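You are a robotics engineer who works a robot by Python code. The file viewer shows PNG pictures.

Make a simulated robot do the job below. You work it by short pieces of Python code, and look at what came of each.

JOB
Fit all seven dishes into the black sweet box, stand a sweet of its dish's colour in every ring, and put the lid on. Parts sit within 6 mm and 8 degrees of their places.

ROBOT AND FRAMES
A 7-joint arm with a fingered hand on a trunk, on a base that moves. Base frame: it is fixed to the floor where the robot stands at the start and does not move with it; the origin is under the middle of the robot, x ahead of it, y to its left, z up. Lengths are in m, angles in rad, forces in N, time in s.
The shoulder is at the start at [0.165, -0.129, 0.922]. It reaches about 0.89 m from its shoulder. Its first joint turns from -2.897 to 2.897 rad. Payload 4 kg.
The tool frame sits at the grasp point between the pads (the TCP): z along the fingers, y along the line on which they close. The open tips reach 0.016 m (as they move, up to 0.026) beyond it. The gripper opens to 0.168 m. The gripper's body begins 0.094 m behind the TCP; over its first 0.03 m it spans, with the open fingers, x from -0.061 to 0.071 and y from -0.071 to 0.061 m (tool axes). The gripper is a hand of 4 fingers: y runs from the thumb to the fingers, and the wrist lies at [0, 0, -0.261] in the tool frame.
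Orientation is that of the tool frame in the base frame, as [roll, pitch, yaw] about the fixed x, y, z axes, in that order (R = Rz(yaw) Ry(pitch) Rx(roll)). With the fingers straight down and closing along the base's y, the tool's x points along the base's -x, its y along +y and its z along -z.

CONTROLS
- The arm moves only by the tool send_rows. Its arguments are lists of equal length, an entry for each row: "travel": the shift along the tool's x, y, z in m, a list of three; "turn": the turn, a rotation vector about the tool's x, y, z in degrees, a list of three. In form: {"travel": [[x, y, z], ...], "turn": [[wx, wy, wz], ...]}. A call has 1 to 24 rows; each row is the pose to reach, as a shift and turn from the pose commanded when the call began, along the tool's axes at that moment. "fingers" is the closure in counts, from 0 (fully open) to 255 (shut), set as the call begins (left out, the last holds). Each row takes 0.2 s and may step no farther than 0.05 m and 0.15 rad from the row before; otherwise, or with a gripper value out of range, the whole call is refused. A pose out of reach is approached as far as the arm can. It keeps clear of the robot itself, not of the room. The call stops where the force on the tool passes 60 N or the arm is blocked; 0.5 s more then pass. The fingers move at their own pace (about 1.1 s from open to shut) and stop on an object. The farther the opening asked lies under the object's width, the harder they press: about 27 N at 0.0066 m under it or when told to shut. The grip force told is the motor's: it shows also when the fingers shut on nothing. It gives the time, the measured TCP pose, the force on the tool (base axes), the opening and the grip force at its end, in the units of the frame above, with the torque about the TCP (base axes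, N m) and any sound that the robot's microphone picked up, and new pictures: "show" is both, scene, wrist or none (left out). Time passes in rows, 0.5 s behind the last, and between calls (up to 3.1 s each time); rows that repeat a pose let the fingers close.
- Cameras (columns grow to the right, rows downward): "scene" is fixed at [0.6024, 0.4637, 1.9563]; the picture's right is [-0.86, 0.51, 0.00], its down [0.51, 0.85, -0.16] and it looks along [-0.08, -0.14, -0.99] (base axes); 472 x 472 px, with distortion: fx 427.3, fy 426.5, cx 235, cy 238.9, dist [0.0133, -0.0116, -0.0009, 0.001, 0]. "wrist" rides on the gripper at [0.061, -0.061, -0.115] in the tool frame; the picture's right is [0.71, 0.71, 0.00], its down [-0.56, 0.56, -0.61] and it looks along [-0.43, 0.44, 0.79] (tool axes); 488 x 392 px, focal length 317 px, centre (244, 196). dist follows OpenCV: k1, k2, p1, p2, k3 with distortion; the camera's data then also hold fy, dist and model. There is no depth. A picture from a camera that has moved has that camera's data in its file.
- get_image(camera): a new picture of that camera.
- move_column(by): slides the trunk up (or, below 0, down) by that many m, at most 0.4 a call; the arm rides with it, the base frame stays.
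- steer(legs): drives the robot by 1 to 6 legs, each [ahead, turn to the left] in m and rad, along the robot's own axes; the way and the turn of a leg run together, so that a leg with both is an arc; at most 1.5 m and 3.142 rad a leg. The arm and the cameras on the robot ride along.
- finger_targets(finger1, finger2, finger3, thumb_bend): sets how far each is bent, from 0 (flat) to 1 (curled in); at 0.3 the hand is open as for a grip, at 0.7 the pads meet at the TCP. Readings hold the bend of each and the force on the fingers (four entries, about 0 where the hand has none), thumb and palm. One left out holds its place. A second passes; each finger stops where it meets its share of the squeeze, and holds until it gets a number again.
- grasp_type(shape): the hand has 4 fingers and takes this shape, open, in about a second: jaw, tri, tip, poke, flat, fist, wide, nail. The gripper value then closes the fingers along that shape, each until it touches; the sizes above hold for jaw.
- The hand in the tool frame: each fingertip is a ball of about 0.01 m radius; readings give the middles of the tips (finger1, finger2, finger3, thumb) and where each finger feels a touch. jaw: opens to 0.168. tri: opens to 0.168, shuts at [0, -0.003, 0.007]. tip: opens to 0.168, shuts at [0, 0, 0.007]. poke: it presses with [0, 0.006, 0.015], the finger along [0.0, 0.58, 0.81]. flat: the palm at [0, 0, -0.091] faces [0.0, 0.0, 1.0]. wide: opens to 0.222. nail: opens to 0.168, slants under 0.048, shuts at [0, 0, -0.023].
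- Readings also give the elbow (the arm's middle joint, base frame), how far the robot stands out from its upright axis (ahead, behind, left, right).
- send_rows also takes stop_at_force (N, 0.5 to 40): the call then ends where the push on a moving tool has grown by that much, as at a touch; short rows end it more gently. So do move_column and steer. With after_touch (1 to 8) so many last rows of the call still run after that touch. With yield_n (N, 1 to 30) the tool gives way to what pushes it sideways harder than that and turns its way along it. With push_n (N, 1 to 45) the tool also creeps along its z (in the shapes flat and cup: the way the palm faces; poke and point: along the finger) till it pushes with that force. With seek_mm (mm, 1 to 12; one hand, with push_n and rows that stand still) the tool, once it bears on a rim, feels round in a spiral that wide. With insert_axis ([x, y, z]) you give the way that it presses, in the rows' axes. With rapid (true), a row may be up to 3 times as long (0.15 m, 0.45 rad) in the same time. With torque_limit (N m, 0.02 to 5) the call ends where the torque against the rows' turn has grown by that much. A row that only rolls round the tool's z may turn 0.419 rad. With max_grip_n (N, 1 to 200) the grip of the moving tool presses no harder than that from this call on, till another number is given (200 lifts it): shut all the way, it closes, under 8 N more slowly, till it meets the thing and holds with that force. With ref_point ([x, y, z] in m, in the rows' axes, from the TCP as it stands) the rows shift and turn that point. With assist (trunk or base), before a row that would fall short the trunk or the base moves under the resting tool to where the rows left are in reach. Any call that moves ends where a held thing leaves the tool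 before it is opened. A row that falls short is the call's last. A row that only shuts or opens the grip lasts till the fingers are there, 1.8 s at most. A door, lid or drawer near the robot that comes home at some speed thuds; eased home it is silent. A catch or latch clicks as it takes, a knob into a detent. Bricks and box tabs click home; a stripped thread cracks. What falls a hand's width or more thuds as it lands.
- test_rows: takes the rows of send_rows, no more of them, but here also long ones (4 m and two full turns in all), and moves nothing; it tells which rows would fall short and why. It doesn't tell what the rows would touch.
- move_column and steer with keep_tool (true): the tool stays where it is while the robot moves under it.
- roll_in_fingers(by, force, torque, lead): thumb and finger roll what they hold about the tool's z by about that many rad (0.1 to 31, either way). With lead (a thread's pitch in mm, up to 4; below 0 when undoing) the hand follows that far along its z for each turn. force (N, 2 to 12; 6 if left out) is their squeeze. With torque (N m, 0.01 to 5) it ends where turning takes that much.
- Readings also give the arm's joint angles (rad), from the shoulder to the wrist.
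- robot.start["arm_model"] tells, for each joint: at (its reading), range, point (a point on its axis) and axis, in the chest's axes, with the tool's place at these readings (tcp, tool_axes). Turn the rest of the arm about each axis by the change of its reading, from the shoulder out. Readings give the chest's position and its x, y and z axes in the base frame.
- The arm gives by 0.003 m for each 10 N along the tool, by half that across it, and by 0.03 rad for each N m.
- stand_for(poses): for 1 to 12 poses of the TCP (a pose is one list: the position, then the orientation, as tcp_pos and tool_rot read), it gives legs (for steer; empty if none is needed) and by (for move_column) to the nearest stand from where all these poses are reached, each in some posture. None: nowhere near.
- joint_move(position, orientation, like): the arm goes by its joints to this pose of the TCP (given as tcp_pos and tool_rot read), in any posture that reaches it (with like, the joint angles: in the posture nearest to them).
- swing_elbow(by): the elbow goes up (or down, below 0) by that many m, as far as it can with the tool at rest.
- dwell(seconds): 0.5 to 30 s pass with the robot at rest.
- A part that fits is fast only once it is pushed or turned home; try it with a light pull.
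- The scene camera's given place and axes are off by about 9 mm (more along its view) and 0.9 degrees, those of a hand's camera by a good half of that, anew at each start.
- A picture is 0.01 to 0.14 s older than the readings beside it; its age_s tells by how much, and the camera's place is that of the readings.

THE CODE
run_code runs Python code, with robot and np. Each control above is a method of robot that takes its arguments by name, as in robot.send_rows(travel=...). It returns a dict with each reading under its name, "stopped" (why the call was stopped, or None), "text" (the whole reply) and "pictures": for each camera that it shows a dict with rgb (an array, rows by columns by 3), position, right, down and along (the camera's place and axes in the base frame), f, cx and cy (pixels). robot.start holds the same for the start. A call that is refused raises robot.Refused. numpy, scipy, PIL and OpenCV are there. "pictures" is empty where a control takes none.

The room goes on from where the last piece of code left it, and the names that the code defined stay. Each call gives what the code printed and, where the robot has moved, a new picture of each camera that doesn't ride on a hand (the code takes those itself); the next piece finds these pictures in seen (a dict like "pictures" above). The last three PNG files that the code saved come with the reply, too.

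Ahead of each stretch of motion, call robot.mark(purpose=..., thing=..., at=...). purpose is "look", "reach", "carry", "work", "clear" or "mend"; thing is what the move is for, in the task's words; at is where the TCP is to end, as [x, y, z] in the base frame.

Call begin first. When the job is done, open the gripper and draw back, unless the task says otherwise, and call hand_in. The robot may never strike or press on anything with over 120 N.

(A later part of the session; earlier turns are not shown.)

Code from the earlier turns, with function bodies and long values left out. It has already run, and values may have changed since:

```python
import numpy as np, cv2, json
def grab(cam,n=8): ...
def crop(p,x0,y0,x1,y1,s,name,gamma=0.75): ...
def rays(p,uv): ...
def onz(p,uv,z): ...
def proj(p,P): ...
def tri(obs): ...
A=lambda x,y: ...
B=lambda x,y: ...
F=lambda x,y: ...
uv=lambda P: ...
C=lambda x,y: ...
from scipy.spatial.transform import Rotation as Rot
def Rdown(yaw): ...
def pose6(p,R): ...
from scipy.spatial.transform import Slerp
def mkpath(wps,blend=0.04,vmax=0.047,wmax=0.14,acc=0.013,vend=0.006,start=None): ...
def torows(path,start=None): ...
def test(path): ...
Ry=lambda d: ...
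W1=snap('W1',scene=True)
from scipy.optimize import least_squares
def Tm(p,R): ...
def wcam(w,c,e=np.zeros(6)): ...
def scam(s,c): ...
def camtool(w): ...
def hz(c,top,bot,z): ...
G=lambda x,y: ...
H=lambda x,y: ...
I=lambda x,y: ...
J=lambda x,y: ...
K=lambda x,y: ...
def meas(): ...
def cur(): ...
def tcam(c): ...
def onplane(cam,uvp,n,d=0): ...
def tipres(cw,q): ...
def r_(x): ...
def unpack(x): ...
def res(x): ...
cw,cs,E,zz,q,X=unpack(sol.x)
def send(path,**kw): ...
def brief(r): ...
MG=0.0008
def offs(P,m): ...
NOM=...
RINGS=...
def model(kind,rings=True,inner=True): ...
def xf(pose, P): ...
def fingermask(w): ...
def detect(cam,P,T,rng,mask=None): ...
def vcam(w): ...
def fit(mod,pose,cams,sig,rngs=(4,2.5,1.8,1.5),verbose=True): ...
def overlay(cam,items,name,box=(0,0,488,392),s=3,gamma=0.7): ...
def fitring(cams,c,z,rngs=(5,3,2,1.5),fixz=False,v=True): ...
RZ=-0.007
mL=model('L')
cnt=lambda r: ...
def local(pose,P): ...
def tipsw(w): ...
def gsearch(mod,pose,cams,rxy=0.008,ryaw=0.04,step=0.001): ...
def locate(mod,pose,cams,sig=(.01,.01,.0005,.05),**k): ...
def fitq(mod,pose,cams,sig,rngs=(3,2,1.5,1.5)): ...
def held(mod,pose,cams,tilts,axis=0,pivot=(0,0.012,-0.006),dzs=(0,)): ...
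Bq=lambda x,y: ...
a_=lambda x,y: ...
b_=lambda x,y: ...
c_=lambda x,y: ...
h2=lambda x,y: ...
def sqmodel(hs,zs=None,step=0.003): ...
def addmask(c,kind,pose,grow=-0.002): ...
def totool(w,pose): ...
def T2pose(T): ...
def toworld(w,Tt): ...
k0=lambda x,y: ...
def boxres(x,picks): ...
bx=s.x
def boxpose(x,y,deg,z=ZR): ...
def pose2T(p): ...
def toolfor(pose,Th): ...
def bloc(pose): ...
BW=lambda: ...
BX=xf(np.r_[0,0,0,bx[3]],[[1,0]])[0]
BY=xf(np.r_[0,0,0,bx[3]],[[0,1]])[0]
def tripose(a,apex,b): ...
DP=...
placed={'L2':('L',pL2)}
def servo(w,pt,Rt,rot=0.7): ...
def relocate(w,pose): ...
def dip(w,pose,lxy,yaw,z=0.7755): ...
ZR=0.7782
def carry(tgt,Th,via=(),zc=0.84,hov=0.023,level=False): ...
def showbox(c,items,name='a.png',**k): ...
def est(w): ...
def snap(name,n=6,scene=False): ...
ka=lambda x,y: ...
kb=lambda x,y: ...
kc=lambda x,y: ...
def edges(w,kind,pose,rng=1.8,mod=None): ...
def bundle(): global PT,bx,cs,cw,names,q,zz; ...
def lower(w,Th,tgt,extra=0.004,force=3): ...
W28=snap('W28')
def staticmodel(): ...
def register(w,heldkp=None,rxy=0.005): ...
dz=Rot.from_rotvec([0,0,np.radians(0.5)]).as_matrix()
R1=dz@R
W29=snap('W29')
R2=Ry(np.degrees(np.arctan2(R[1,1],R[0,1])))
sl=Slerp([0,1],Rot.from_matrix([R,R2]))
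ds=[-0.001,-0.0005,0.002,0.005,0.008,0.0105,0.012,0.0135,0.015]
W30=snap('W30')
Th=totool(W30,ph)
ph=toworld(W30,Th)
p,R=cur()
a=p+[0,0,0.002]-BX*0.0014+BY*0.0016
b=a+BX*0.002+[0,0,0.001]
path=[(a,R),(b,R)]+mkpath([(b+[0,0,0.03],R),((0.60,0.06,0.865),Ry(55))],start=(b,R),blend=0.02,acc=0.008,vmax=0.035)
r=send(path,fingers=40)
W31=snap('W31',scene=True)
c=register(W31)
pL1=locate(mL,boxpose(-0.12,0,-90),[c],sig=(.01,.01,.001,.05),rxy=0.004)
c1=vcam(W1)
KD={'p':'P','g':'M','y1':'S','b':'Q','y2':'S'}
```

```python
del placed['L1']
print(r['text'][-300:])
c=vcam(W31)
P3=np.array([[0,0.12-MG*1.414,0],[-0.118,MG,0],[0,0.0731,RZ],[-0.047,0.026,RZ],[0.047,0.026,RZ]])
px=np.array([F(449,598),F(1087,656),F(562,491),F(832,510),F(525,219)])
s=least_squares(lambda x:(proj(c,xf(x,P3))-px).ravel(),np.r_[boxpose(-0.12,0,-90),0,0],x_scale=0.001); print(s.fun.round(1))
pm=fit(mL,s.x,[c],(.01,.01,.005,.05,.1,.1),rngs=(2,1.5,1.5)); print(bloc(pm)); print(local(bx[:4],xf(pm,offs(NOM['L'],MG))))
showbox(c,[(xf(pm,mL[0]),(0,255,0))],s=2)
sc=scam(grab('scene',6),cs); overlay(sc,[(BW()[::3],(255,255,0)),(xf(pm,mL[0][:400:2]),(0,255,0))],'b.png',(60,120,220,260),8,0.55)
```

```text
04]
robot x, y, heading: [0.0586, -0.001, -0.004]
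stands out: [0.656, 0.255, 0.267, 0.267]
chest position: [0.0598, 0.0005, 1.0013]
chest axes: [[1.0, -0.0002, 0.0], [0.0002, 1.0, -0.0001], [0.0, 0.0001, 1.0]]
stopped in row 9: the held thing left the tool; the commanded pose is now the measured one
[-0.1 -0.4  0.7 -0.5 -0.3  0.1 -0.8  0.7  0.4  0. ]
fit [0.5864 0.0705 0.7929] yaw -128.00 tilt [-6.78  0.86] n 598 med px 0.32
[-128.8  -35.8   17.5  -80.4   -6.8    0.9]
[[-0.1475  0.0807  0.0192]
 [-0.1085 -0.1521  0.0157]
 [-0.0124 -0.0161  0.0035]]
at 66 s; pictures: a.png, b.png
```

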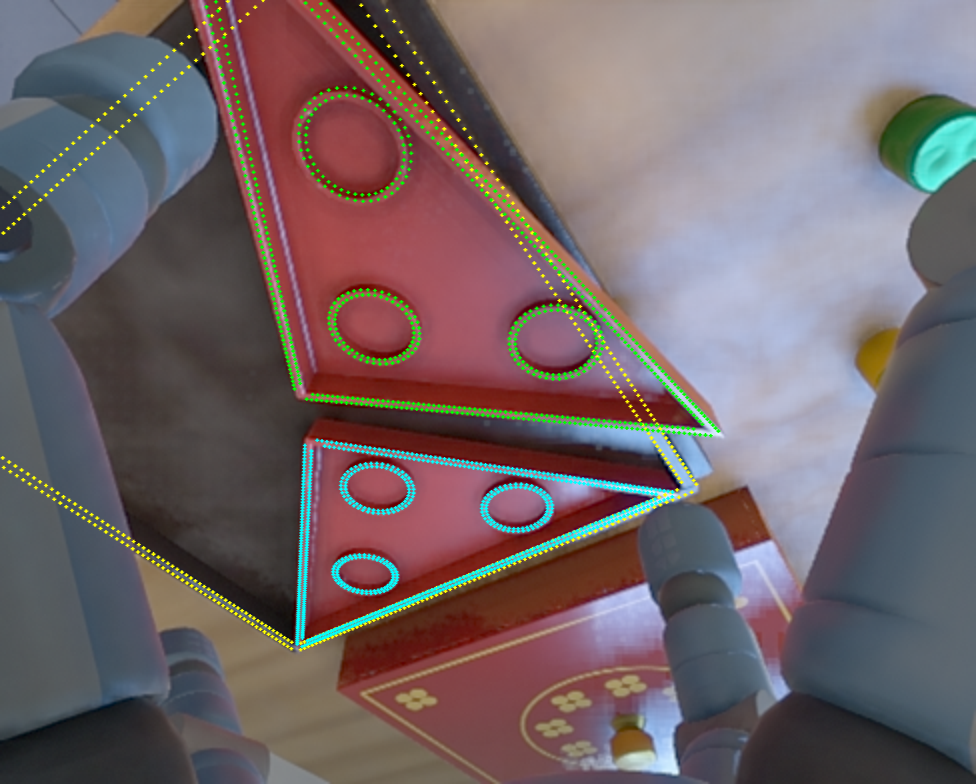

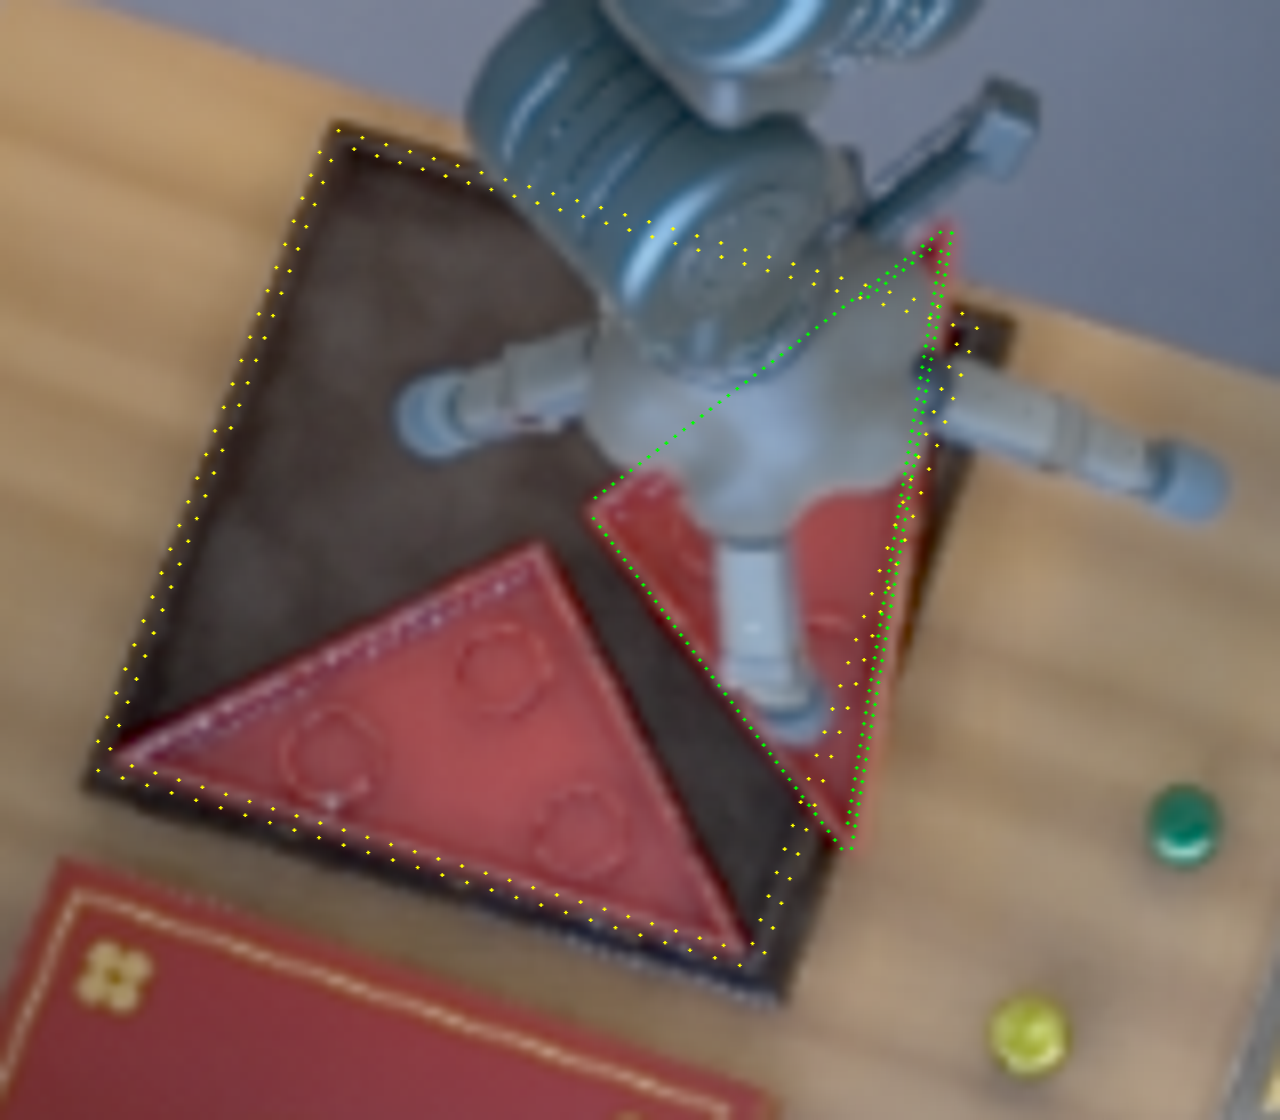

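```python
Tg=np.eye(4); Tg[:3,:3]=[[0,-1,0],[-1,0,0],[0,0,-1]]; Tg[:3,3]=[0.0135,0,0.0058]   # dish in the tool frame at entry
pt,Rt=toolfor(pm,Tg); print(pt,Rt[:,2])
robot.mark(purpose='mend',thing='red dish',at=pt.tolist())
W31['cmd']=cur(); pc,Rc=servo(W31,pt+[0,0,0.026],Rt,rot=0)
r=send(mkpath([(pc,Rc)],vmax=0.025,acc=0.008,vend=0.005),fingers=36)
W32=snap('W32'); c=register(W32,('L',pm))
pm=locate(mL,pm,[c],sig=(.01,.01,.001,.05,.01,.01),rxy=0.004); print(bloc(pm)); print(totool(W32,pm))
showbox(c,[(xf(pm,mL[0]),(0,255,0))],s=2)
```

```text
[0.5975 0.0617 0.797 ] [-0.0838  0.0844 -0.9929]
t 66.9 stop  | tcp [0.5968, 0.0634, 0.8231] yaw 51.87 z [-0.0833  0.0862] F [-0.3, -0.6, -0.2] w 0.1454 g 0.1 ff [0.0, 0.0, 0.0, 0.0, 0.1]
W32 [0.5966 0.0652 0.8238] minus cmd [-0.0009  0.0016  0.0004]
register [ 0.3 -2.7 -0.8 -0.3  0.7 -0.2] 650
fit [0.5862 0.069  0.7958] yaw -126.95 tilt [-8.77  0.63] n 644 med px 0.28
[-127.9  -37.    20.5  -79.4   -8.8    0.6]
[[-0.0183 -0.9992 -0.0346  0.0092]
 [-0.9998  0.0181  0.0066 -0.0019]
 [-0.0059  0.0347 -0.9994  0.0285]
 [ 0.      0.      0.      1.    ]]
at 67 s; pictures: scene, a.png
```

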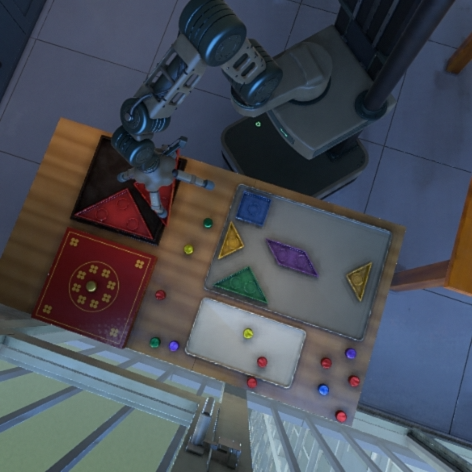

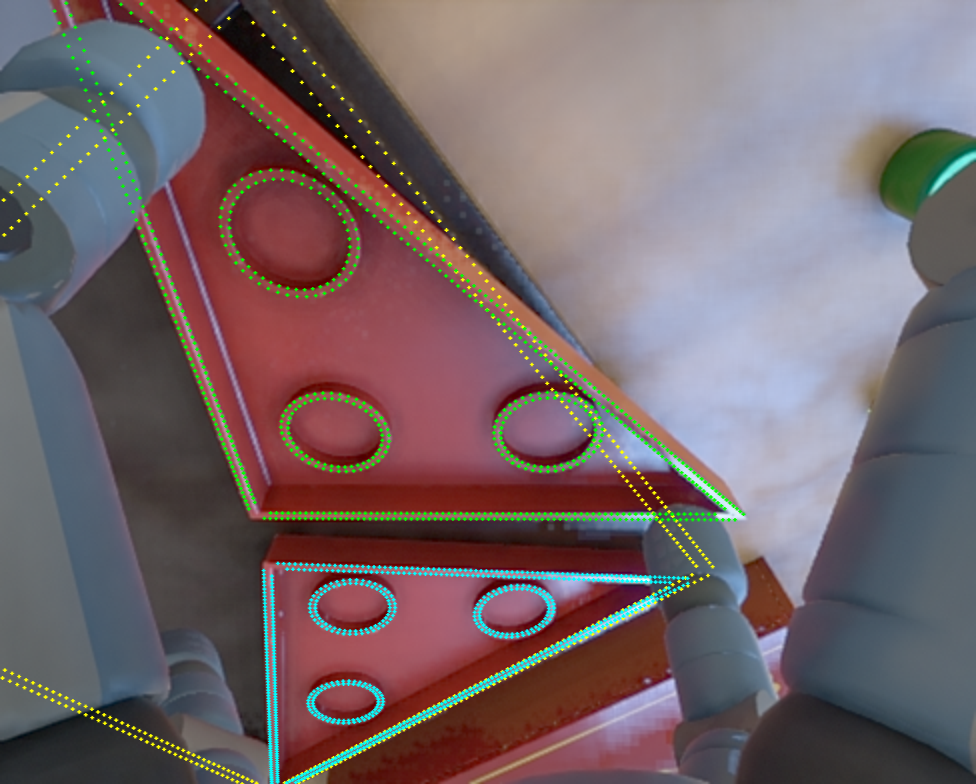

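```python
def enter(w,pose,Tg,force=3):
    pt,Rt=toolfor(pose,Tg); pc,Rc=servo(w,pt,Rt,rot=0.8); p0,R0=cur(); sl=Slerp([0,1],Rot.from_matrix([R0,Rc]))
    ax=Rt[:,2]; H=(pc-p0)@ax; lat=(pc-p0)-H*ax
    return send([(p0+lat*min(1,(i+1)/2)+ax*H*f,sl(min(1,(i+1)/2)).as_matrix()) for i,f in enumerate([0.15,0.4,0.65,0.83,0.94,1.0])],stop_at_force=force)
Tg[:3,3]=[0.0128,0,0.0056]
r=enter(W32,pm,Tg)
W33=snap('W33'); c=register(W33,('L',pm))
pm=locate(mL,pm,[c],sig=(.01,.01,.001,.05,.01,.01),rxy=0.004); print(bloc(pm)); print(totool(W33,pm))
```

```text
t 68.6 stop  | tcp [0.5965, 0.0622, 0.7999] yaw 52.81 z [-0.1104  0.0968] F [-0.5, 0.0, 0.8] w 0.1456 g 0.1 ff [0.0, 0.3, 0.0, 0.0, 0.0]
   touch [None, [0.009, 0.0812, 0.0068], None, None]
W33 [0.5959 0.0631 0.7993] minus cmd [-0.0016  0.0011 -0.0005]
register [ 1.6 -2.8 -0.3 -0.5  0.2  0.2] 460
fit [0.5866 0.0692 0.7957] yaw -127.10 tilt [-8.81  0.34] n 518 med px 0.26
[-127.8  -36.6   20.4  -79.5   -8.8    0.3]
[[-0.0003 -1.     -0.0049  0.0134]
 [-1.      0.0003  0.0032  0.0004]
 [-0.0032  0.0049 -1.      0.0054]
 [ 0.      0.      0.      1.    ]]
at 69 s; pictures: scene
```

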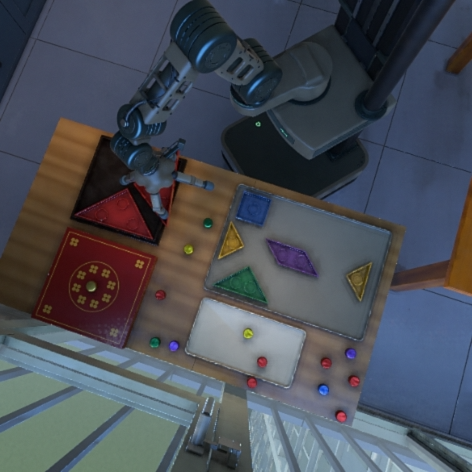

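```python
p,R=cur()
r=send([(p+[0,0,0.0005],R)]*3,fingers=7); print(r['fingertips'])
if min(r['finger forces'][1],r['finger forces'][4])>2.5:
    robot.mark(purpose='mend',thing='red dish',at=[0.626,0.083,0.785])
    p,R=cur(); r=send([(p+[0,0,d],R) for d in (0.002,0.005,0.007)])
W34=snap('W34'); c=vcam(W34)
ph=held(mL,toworld(W34,totool(W33,pm)),[c],(-6,-9,-12)); Th=totool(W34,ph); c=register(W34,('L',ph)); ph=toworld(W34,Th); print(bloc(ph),Th)
showbox(c,[(xf(ph,mL[0]),(0,255,0))],s=2)
```

```text
t 69.9 stop  | tcp [0.5965, 0.0623, 0.8001] yaw 52.93 z [-0.1144  0.0982] F [-0.2, 0.8, 0.2] w 0.1626 g 0.0 ff [0.1, 5.6, 0.0, 0.0, 6.3]
   mean force [-0.06, 0.91, 1.14]
   touch [None, [-0.0024, 0.0935, 0.0135], None, [-0.0026, -0.0946, 0.0132]]
[[0.124, -0.0003, -0.0115], [0.0001, 0.0873, 0.0081], [-0.1241, -0.0003, -0.0128], [-0.0005, -0.0892, 0.007]]
t 71.0 stop  | tcp [0.5958, 0.0613, 0.8044] yaw 52.75 z [-0.1127  0.0987] F [0.1, -0.5, -2.4] w 0.1632 g 0.0 ff [0.1, 10.9, 0.1, 0.0, 10.7]
   touch [None, [-0.0009, 0.0927, 0.0126], None, [-0.0013, -0.095, 0.0116]]
W34 [0.5959 0.0626 0.8051] minus cmd [-0.0016  0.0007 -0.0022]
held [0.5852 0.069  0.8004] yaw -126.89 tilt [-7.98  0.25] scores [354, 247, 221]
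register [ 1.6 -2.4 -0.3 -0.5  0.2  0.6] 512
[-125.7  -38.2   24.7  -79.3   -8.     0.2] [[-0.0043 -0.9999  0.0116  0.0116]
 [-1.      0.0043  0.0064 -0.0015]
 [-0.0065 -0.0116 -0.9999  0.0065]
 [ 0.      0.      0.      1.    ]]
at 71 s; pictures: scene, a.png
```

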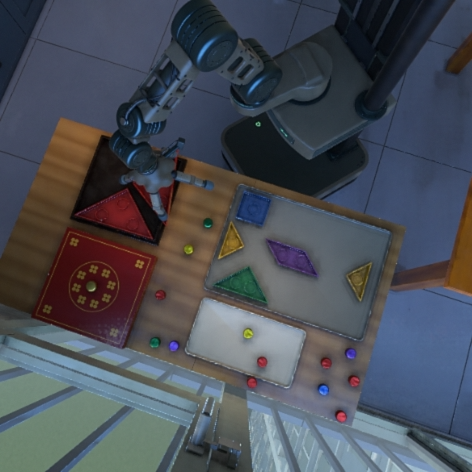

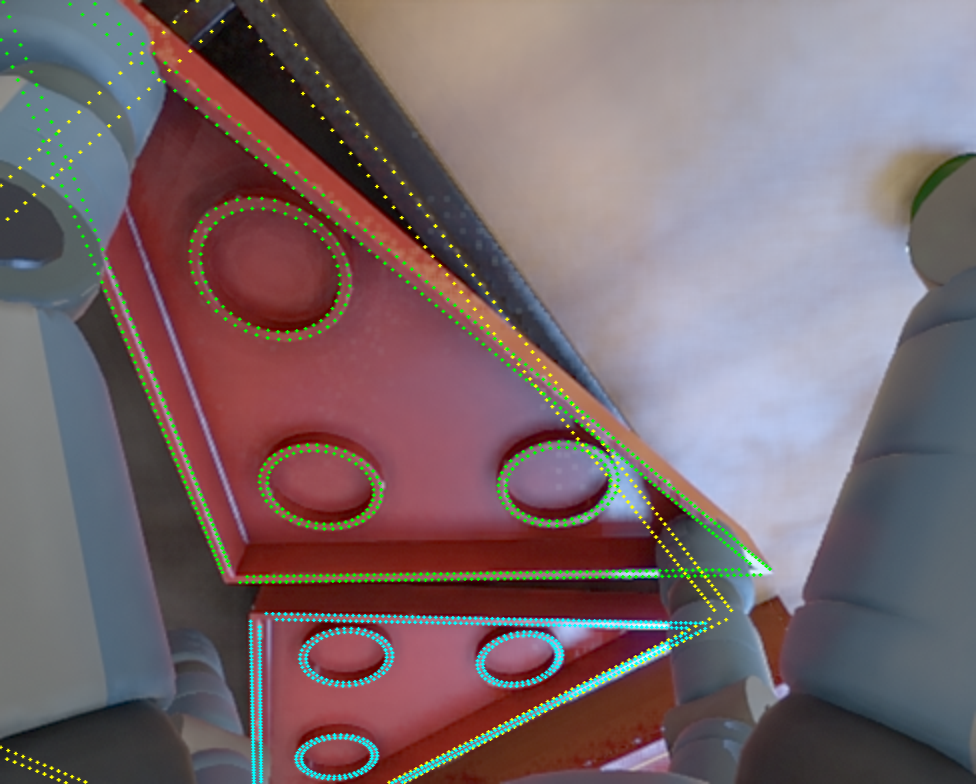

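```python
tgt=np.r_[boxpose(-0.1200,0.0,-90),0,0]
pt,Rt=toolfor(tgt,Th); pc,Rc=servo(W34,pt+[0,0,0.021],Rt,rot=0.8); p0,R0=cur(); sl=Slerp([0,1],Rot.from_matrix([R0,Rc]))
r=send([(p0+(pc-p0)*a,sl(b).as_matrix()) for a,b in ((0.1,0.2),(0.3,0.5),(0.55,0.78),(0.8,0.95),(0.95,1),(1,1))])
def look(name,kind,tilts,axis=0,pivot=(0,0.012,-0.006),show=True):
    global Th
    w=snap(name); c=vcam(w); m=model(kind)
    ph=held(m,toworld(w,Th),[c],tilts,axis=axis,pivot=pivot); Th=totool(w,ph); c=register(w,(kind,ph)); ph=toworld(w,Th)
    print('in box',bloc(ph),'corners',(local(bx[:4],xf(ph,offs(NOM[kind],MG)))*1000).round(1).tolist())
    if show: showbox(c,[(xf(ph,m[0]),(0,255,0))],s=2)
    return w,ph
W35,ph=look('W35','L',(0,2,4,-2))
```

```text
t 72.7 stop  | tcp [0.6262, 0.082, 0.8068] yaw 42.46 z [-0.0074  0.0163] F [0.2, -0.2, -0.5] w 0.1628 g 0.1 ff [0.0, 15.8, 0.1, 0.1, 15.3]
   touch [None, [-0.0017, 0.0939, 0.0115], None, [-0.0002, -0.096, 0.0116]]
W35 [0.6256 0.0826 0.8067] minus cmd [-0.0021  0.0003 -0.0012]
held [0.617  0.0907 0.8007] yaw -137.57 tilt [ 0.92 -0.47] scores [361, 360, 286, 190]
register [ 1.2 -2.   0.  -0.2  0.3  0.9] 551
in box [-120.8   -0.1   25.3  -90.     0.9   -0.5] corners [[-120.1, 117.9, 24.3], [-119.9, -118.2, 26.4], [-2.0, -0.0, 27.3]]
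at 73 s; pictures: scene, a.png
```

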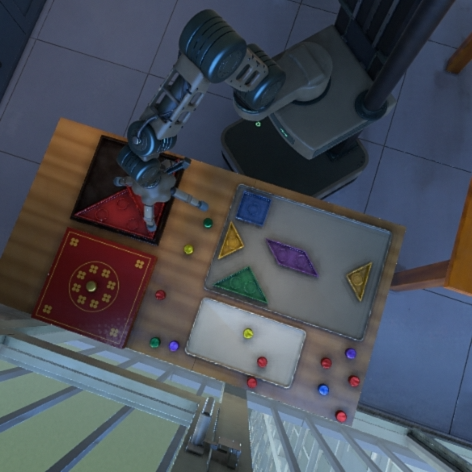

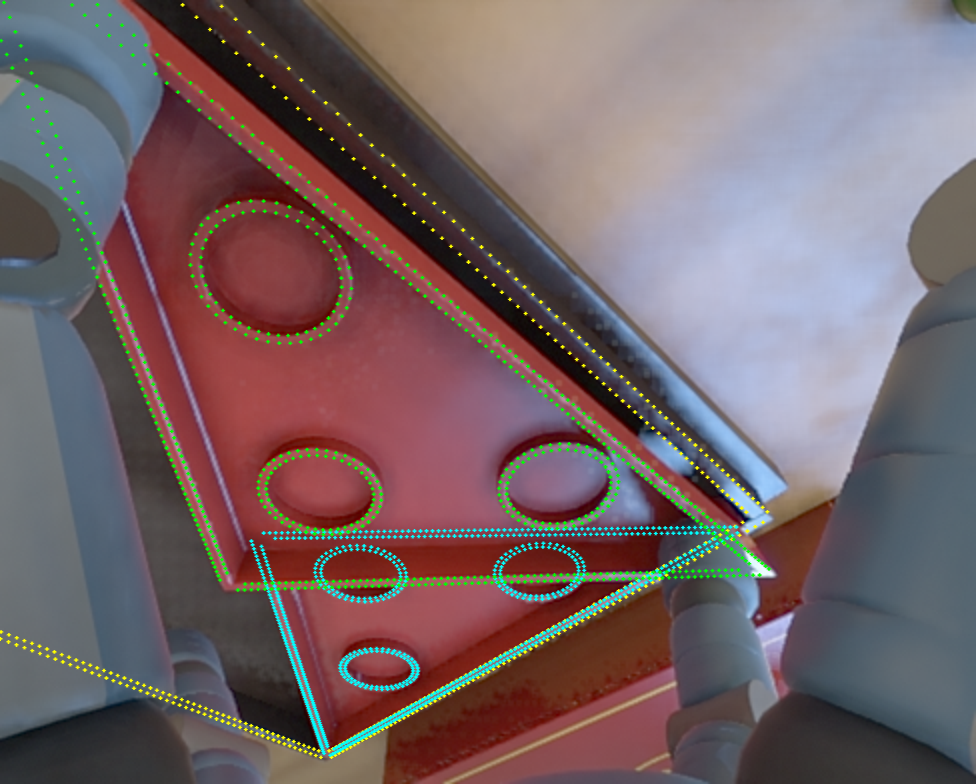

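```python
def drop(w,ph,dx,dy,dyaw=0,force=5,extra=0.002,dR=None):
    p,R=cur(); H=ph[2]-ZR; a=p+BX*dx+BY*dy; R=Rot.from_rotvec([0,0,np.radians(dyaw)]).as_matrix()@R
    if dR is not None: R=Rot.from_rotvec(dR).as_matrix()@R
    ds=[0.001,0.004]
    while ds[-1]<H+extra: ds.append(ds[-1]+(0.004 if H-ds[-1]>0.006 else 0.0015))
    return send([(a-[0,0,d],R) for d in ds],stop_at_force=force)
r=drop(W35,ph,0.0008,0.0003)
W36,ph=look('W36','L',(0,2))
```

```text
t 74.8 stop  | tcp [0.6282, 0.0819, 0.7836] yaw 42.51 z [-0.0036  0.0211] F [0.9, -0.1, 3.0] w 0.1626 g 0.2 ff [0.1, 23.4, 0.0, 0.0, 22.8]
   touch [None, [-0.0021, 0.0946, 0.0112], None, [-0.0011, -0.0955, 0.0126]]
W36 [0.6286 0.0826 0.7844] minus cmd [0.0002 0.0008 0.001 ]
held [0.6205 0.0908 0.7781] yaw -137.51 tilt [ 1.94 -0.06] scores [382, 313]
register [ 0.4 -2.4 -0.4 -0.2  0.7  1. ] 541
in box [-118.8    1.6    2.4  -89.9    1.9   -0.1] corners [[-118.2, 119.7, 2.3], [-117.8, -116.5, 2.7], [0.0, 1.8, 6.4]]
at 75 s; pictures: scene, a.png
```

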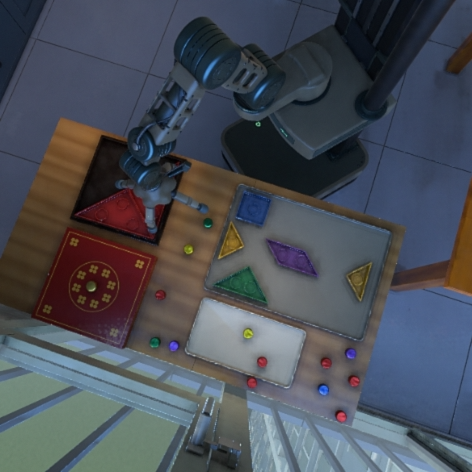

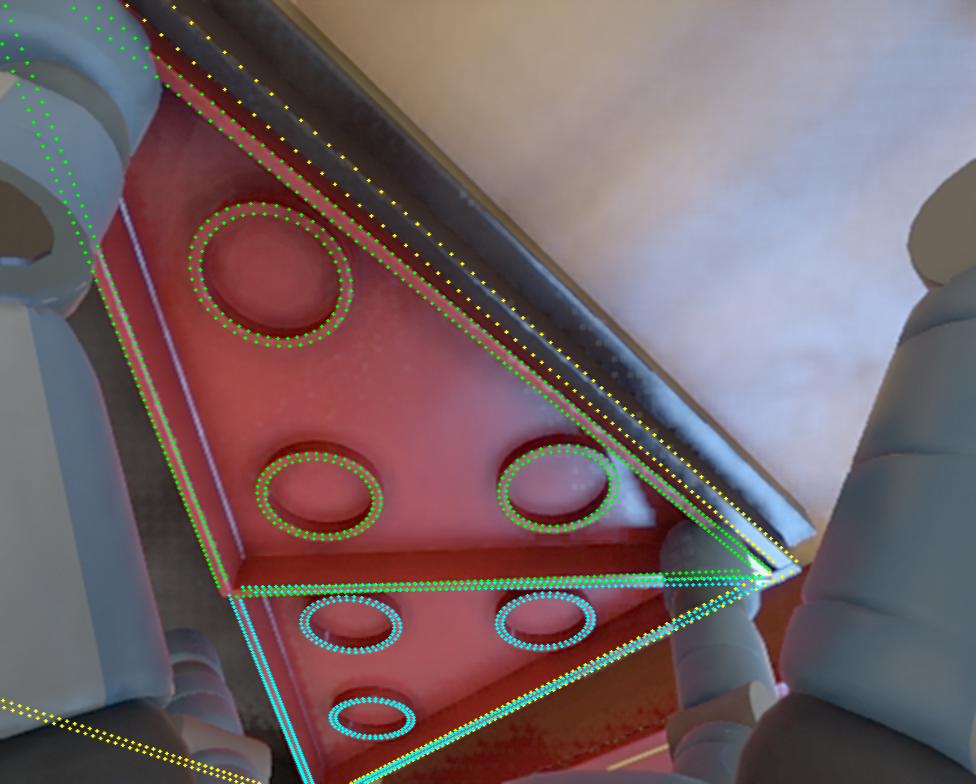

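```python
p,R=cur(); a=p+[0,0,0.0015]-BX*0.0018-BY*0.0012
r=send([(a,R)])
robot.mark(purpose='clear',thing='red dish',at=[0.60,0.08,0.86])
r=send([(a,R),(a+BX*0.003,R),(a+BX*0.004+[0,0,0.001],R)],fingers=58); print(r['fingertips'])
W37,ph=look('W37','L',(0,-2))
```

```text
t 75.5 stop  | tcp [0.6252, 0.0802, 0.7849] yaw 42.40 z [-0.0051  0.0198] F [0.3, -0.9, -0.1] w 0.1626 g 0.0 ff [0.0, 23.7, 0.0, 0.0, 22.4]
   touch [None, [-0.0012, 0.096, 0.0111], None, [-0.0008, -0.0961, 0.011]]
t 76.8 stop stopped in row 3: the held thing left the tool; the commanded pose is now the measured one | tcp [0.6256, 0.08, 0.7862] yaw 42.40 z [-0.0066  0.017 ] F [0.4, 0.5, -0.6] w 0.1341 g 0.0 ff [0.1, 0.1, 0.0, 0.0, 0.4]
   touch [None, None, None, [0.0089, -0.081, 0.0076]]
[[0.1233, -0.0003, -0.0122], [-0.0004, 0.0808, 0.005], [-0.1246, -0.0003, -0.0119], [0.0001, -0.0811, 0.0066]]
W37 [0.6265 0.0817 0.7861] minus cmd [ 0.0009  0.0017 -0.0001]
held [0.6158 0.0896 0.7783] yaw -137.53 tilt [0.07 0.13] scores [396, 396]
register [ 1.  -3.  -0.2 -0.2 -0.   0.8] 644
in box [-120.3   -2.6    2.8  -89.9    0.1    0.1] corners [[-119.6, 115.4, 3.1], [-119.3, -120.7, 2.6], [-1.4, -2.5, 3.0]]
at 77 s; pictures: scene, a.png
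```

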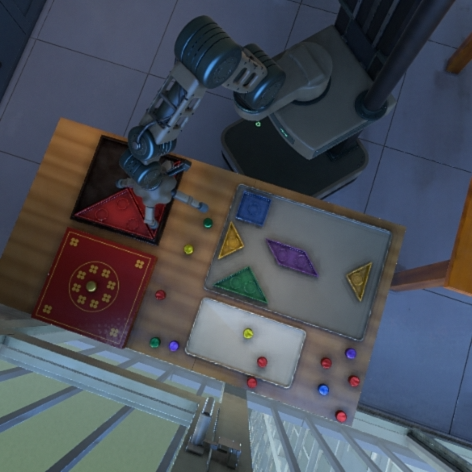

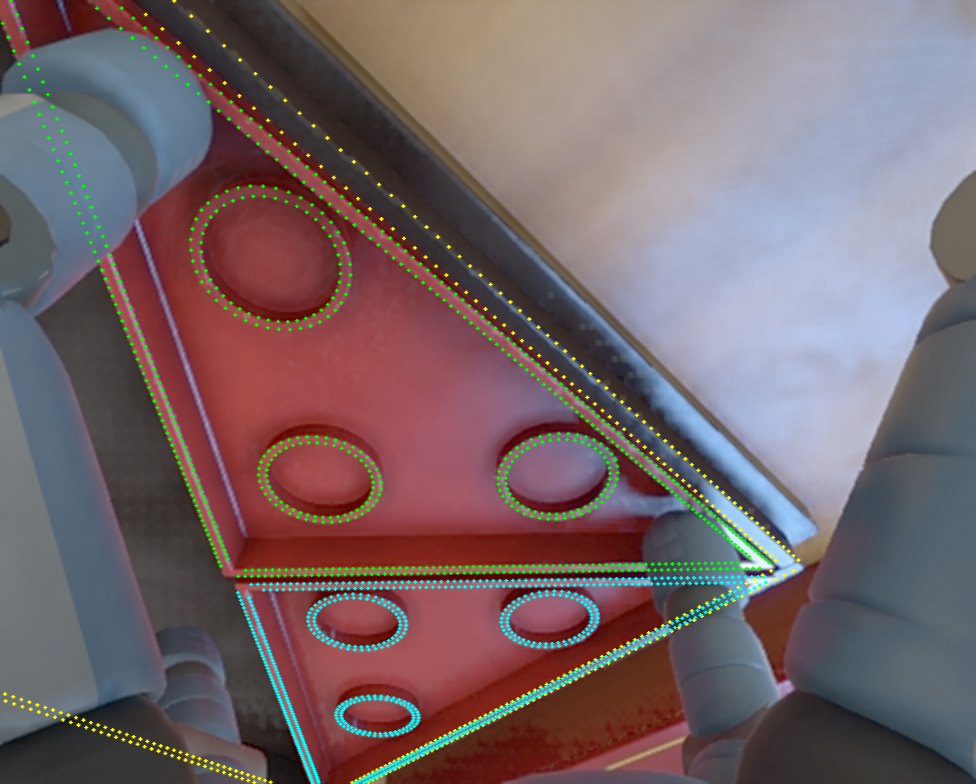

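```python
pe,Re=est(W37); tl=local(ph[:4],pe+W37['tips']@Re.T); print(tl)
x2=-local(ph[:4],pe)[0]+0.0804; need=0.0862-x2+0.0033; print(x2,need)
robot.mark(purpose='work',thing='red dish',at=(pe+BY*need).tolist())
p,R=cur()
r=send([(p+BY*need*f,R) for f in (0.3,0.65,0.9,1.0)],fingers=40,stop_at_force=6); print(r['fingertips'])
W38,ph=look('W38','L',(0,))
```

```text
[[-0.0022 -0.11    0.0221]
 [-0.0834  0.0134  0.0034]
 [-0.0022  0.1379  0.0175]
 [ 0.0785  0.0128  0.0005]]
0.08299315745503659 0.006506842544963409
t 78.1 stop  | tcp [0.6324, 0.0841, 0.7865] yaw 42.41 z [-0.0081  0.0156] F [0.3, -0.2, 0.7] w 0.1185 g 3.1 ff [0.0, 0.2, 0.0, 0.1, 1.0]
   touch [None, None, None, [0.0006, -0.0666, 0.0139]]
[[0.111, -0.0002, -0.0023], [-0.0001, 0.0608, 0.008], [-0.1109, -0.0005, -0.0032], [-0.0002, -0.069, 0.008]]
W38 [0.6323 0.085  0.7868] minus cmd [0.0018 0.0006 0.0006]
held [0.6187 0.091  0.7783] yaw -137.48 tilt [0.13 0.11] scores [370]
register [-0.8 -2.6 -0.1 -0.3 -0.4  0.2] 493
in box [-120.8   -0.4    2.9  -89.9    0.2    0.1] corners [[-120.2, 117.6, 3.1], [-119.8, -118.5, 2.6], [-1.9, -0.2, 3.2]]
at 78 s; pictures: scene, a.png
```

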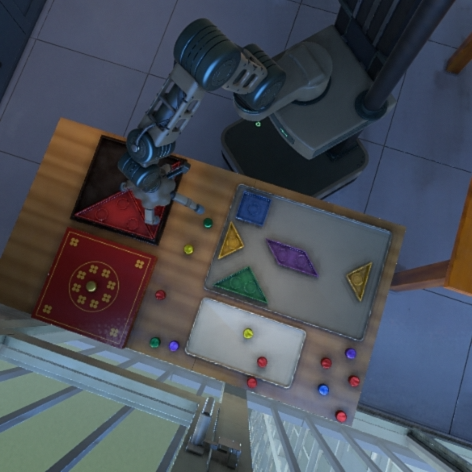

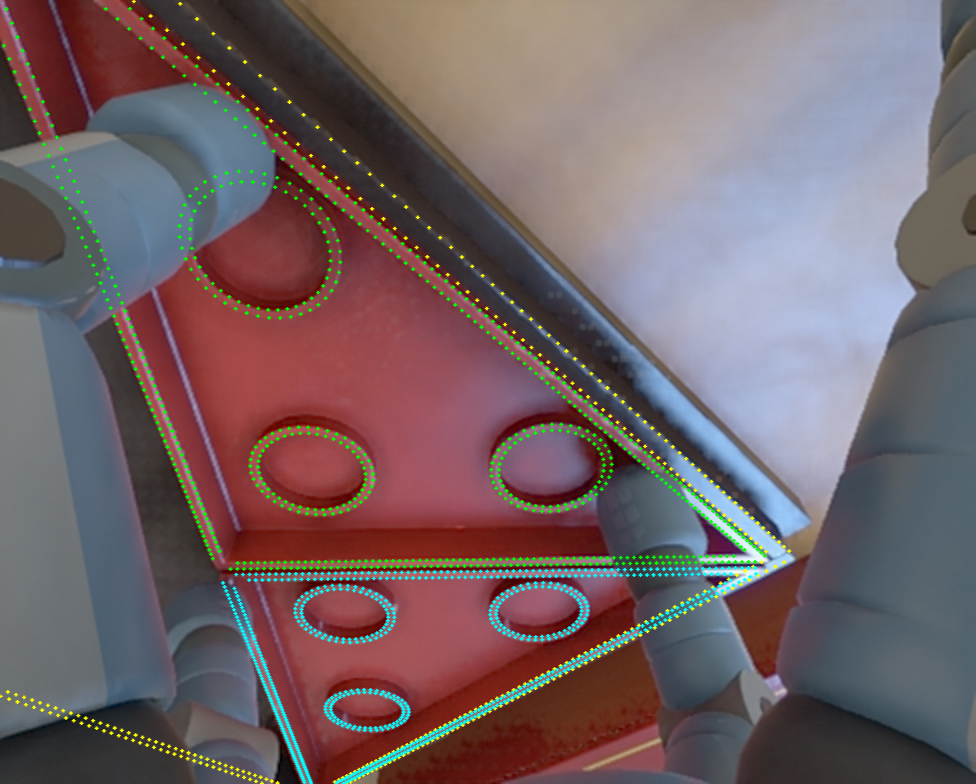

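```python
placed['L1']=('L',ph[:4].copy())
robot.mark(purpose='clear',thing='red dish',at=[0.63,0.082,0.81])
p,R=cur()
r=send([(p+[0,0,d]-BY*min(d,0.003),R) for d in (0.003,0.008,0.014)]); print(r['fingertips'])
W39=snap('W39'); c=register(W39); showbox(c,[],s=2)
```

```text
t 79.0 stop stopped in row 2: the held thing left the tool; the commanded pose is now the measured one | tcp [0.6304, 0.0846, 0.7871] yaw 42.40 z [-0.0066  0.017 ] F [0.5, -0.6, 0.4] w 0.1433 g 0.1 ff [0.0, 0.2, 0.0, 0.0, 0.3]
[[0.1235, -0.0002, -0.0127], [0.0005, 0.0799, 0.0072], [-0.1244, -0.0002, -0.013], [-0.0005, -0.0803, 0.0071]]
W39 [0.6303 0.0852 0.7877] minus cmd [-0.0001  0.0006  0.0006]
register [ 0.6 -3.1 -0.6  0.7 -0.4  0.8] 1229
at 79 s; pictures: scene, a.png
```

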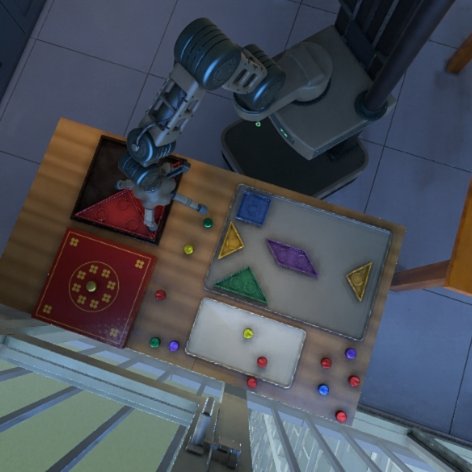

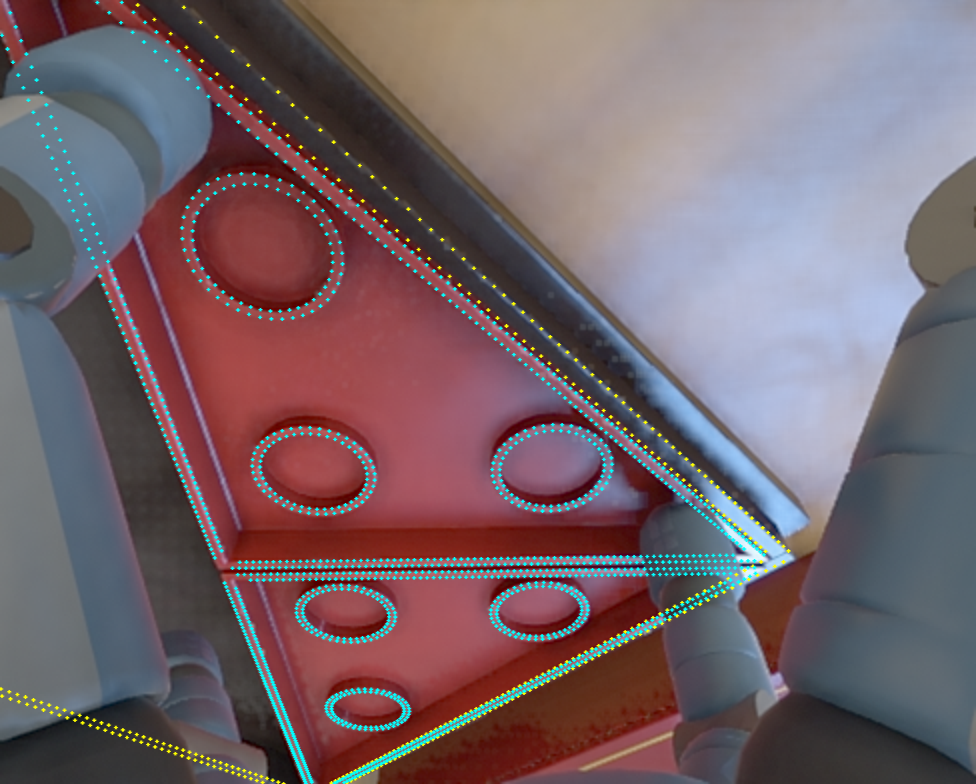

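```python
RINGS['P']=[(-0.028,0),(0.028,0)]; RINGS['M']=[(-0.0207,0.028),(0.0207,0.028)]; RINGS['S']=[(0,0.025)]
def Tgrip(ang,lxy,dz=0.0056):
    """dish pose in the tool frame: tool y along the dish's direction ang (deg), TCP over lxy, rim dz under the TCP"""
    return np.linalg.inv(Tm([lxy[0],lxy[1],dz],Ry(ang)))
def goto(pt,Rt,fingers,via=(),zc=0.84,up=None):
    p,R=cur(); d=pt[:2]-p[:2]
    pts=[np.r_[p[:2],p[2]+0.022]] if up is None else []
    pts+=[np.r_[p[:2]+d*0.08,zc]]+[np.r_[v,zc] for v in via]+[np.r_[pt[:2]-d*0.04,zc-0.005]]
    rv=Rot.from_matrix(Rt@R.T).as_rotvec(); k0=1 if up is None else 0
    L=np.r_[0,np.cumsum([np.linalg.norm(pts[i+1]-pts[i]) for i in range(k0,len(pts)-1)])]
    wps=[(q_,R) for q_ in pts[:k0]]+[(q_,Rot.from_rotvec(rv*l/L[-1]).as_matrix()@R) for q_,l in zip(pts[k0:],L)]+[(pt,Rt)]
    path=mkpath(wps,blend=[0.012]*k0+[0.03]+[0.12]*len(via)+[0.025],acc=0.011)
    t=robot.test_rows(**torows(path))['text']; print(len(path),t[:120]); assert t.startswith('every'); return path
Tg=Tgrip(180-16.2,(0,0)); pt,Rt=toolfor(DP['p'],Tg)
robot.mark(purpose='reach',thing='purple dish',at=pt.tolist())
p,R=cur(); r=send([(p+[0,0,d],R) for d in (0.004,0.012,0.024)])
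assert r['stopped'] is None and max(r['finger forces'])<1
r=send(goto(pt+[0,0,0.025],Rt,None,up=False),fingers=cnt(0.054))
def spot(name,k,Tg,show=True):
    w=snap(name); c=vcam(w); m=model(KD[k]); DP[k]=locate(m,DP[k][:4],[c],sig=(.01,.01,.0007,.05),rxy=0.005)
    print('tips in dish',local(DP[k],tipsw(w))[[1,3]].round(4).tolist())
    if show: overlay(c,[(xf(DP[k],m[0]),(0,255,0))],'a.png',s=2)
    return w
W40=spot('W40','p',Tg)
```

```text
t 80.1 stop  | tcp [0.6303, 0.0842, 0.8118] yaw 42.46 z [-0.0031  0.0175] F [-0.8, -0.3, 0.2] w 0.1433 g 0.0 ff [0.0, 0.0, 0.0, 0.1, 0.0]
15 every row is in reach
fingertips at the last pose, as now bent (base frame): [[0.287, 0.354, 0.811], [0.366, 0.479, 0.79
t 83.6 stop  | tcp [0.3986, 0.4081, 0.7992] yaw 114.84 z [ 0.0042 -0.0042] F [0.0, 0.7, 0.0] w 0.0889 g 0.1 ff [0.0, 0.1, 0.0, 0.0, 0.0]
W40 [0.3978 0.4075 0.7984] minus cmd [-0.0019 -0.0003 -0.002 ]
fit [0.4004 0.4094 0.7707] yaw -48.93 tilt [] n 426 med px 0.24
tips in dish [[-0.0518, 0.0115, 0.0214], [0.0522, -0.0186, 0.0223]]
at 84 s; pictures: scene, a.png
```

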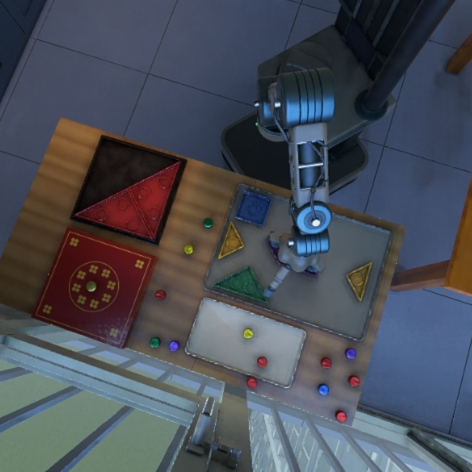

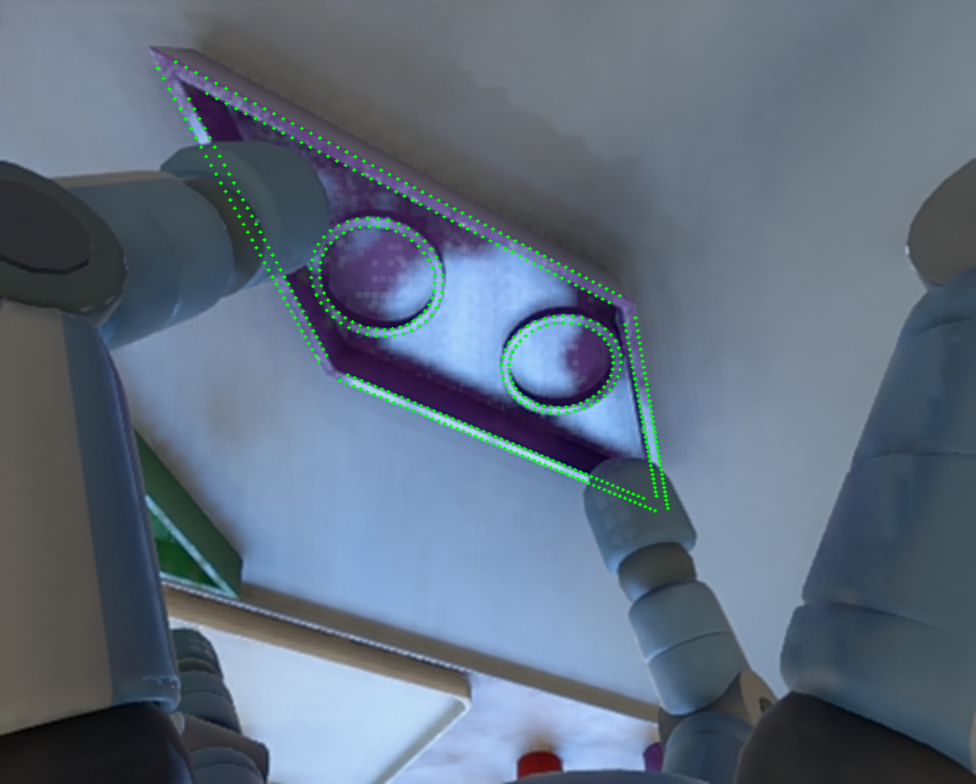

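```python
r=enter(W40,DP['p'],Tg)
W41=spot('W41','p',Tg)
```

```text
t 85.3 stop  | tcp [0.4019, 0.4069, 0.7768] yaw 114.73 z [-0.0038  0.0011] F [-0.1, 0.2, 0.5] w 0.0889 g 0.2 ff [0.1, 0.1, 0.0, 0.0, 0.0]
W41 [0.4009 0.4072 0.7769] minus cmd [-0.0014 -0.0026 -0.0014]
fit [0.4003 0.4094 0.7707] yaw -49.11 tilt [] n 410 med px 0.25
tips in dish [[-0.0497, 0.0136, 0.0004], [0.0544, -0.0164, 0.0005]]
at 85 s; pictures: scene, a.png
```

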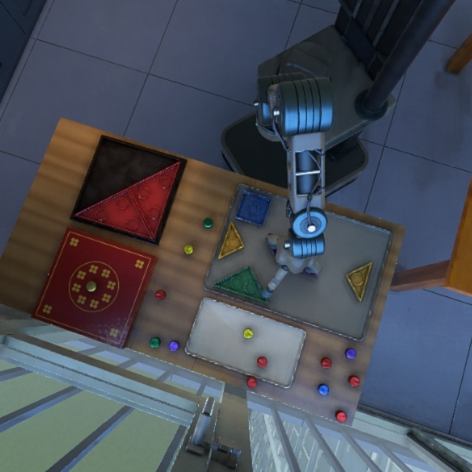

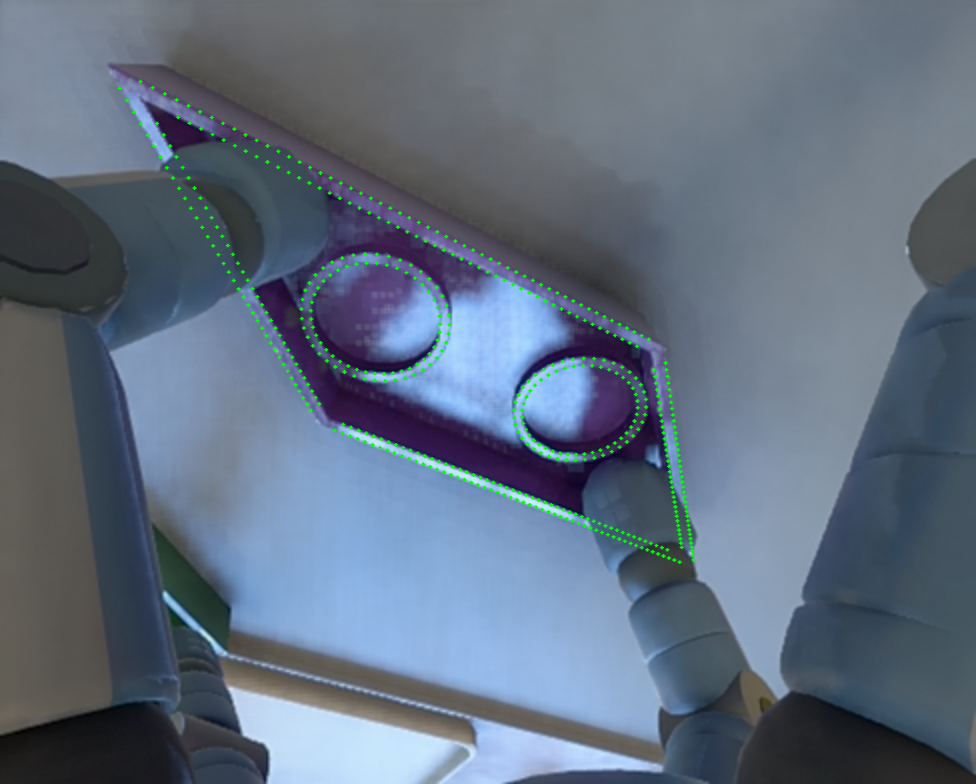

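```python
def trim(w,pose,lxy,dz=-0.0017):
    tl=local(pose[:4],tipsw(w))[[1,3]].mean(0); d=np.r_[lxy,dz]-tl
    return Rot.from_rotvec([0,0,pose[3]]).as_matrix()@d
p,R=cur(); d=trim(W41,DP['p'],(0,0)); print(d)
r=send([(p+d,R)]*3,fingers=cnt(0.0635)); print(r['fingertips'])
W42=spot('W42','p',Tg)
```

```text
[-0.0005  0.0027 -0.0021]
t 86.4 stop  | tcp [0.3997, 0.4105, 0.7742] yaw 114.73 z [-0.0038  0.0011] F [0.0, 1.2, 0.5] w 0.1036 g 0.0 ff [0.0, 2.8, 0.0, 0.0, 3.8]
   mean force [0.13, 0.58, 0.59]
   touch [None, [-0.0006, 0.0662, 0.0064], None, [-0.0002, -0.0672, 0.0073]]
[[0.1237, 0.0004, -0.0117], [-0.0004, 0.0616, 0.006], [-0.1235, -0.0001, -0.0123], [0.0001, -0.0622, 0.0063]]
W42 [0.3998 0.4103 0.7749] minus cmd [-0.0021 -0.0022 -0.0013]
fit [0.3998 0.4092 0.7706] yaw -48.70 tilt [] n 401 med px 0.24
tips in dish [[-0.0597, 0.0186, -0.0016], [0.0588, -0.0171, -0.0021]]
at 86 s; pictures: scene, a.png
```

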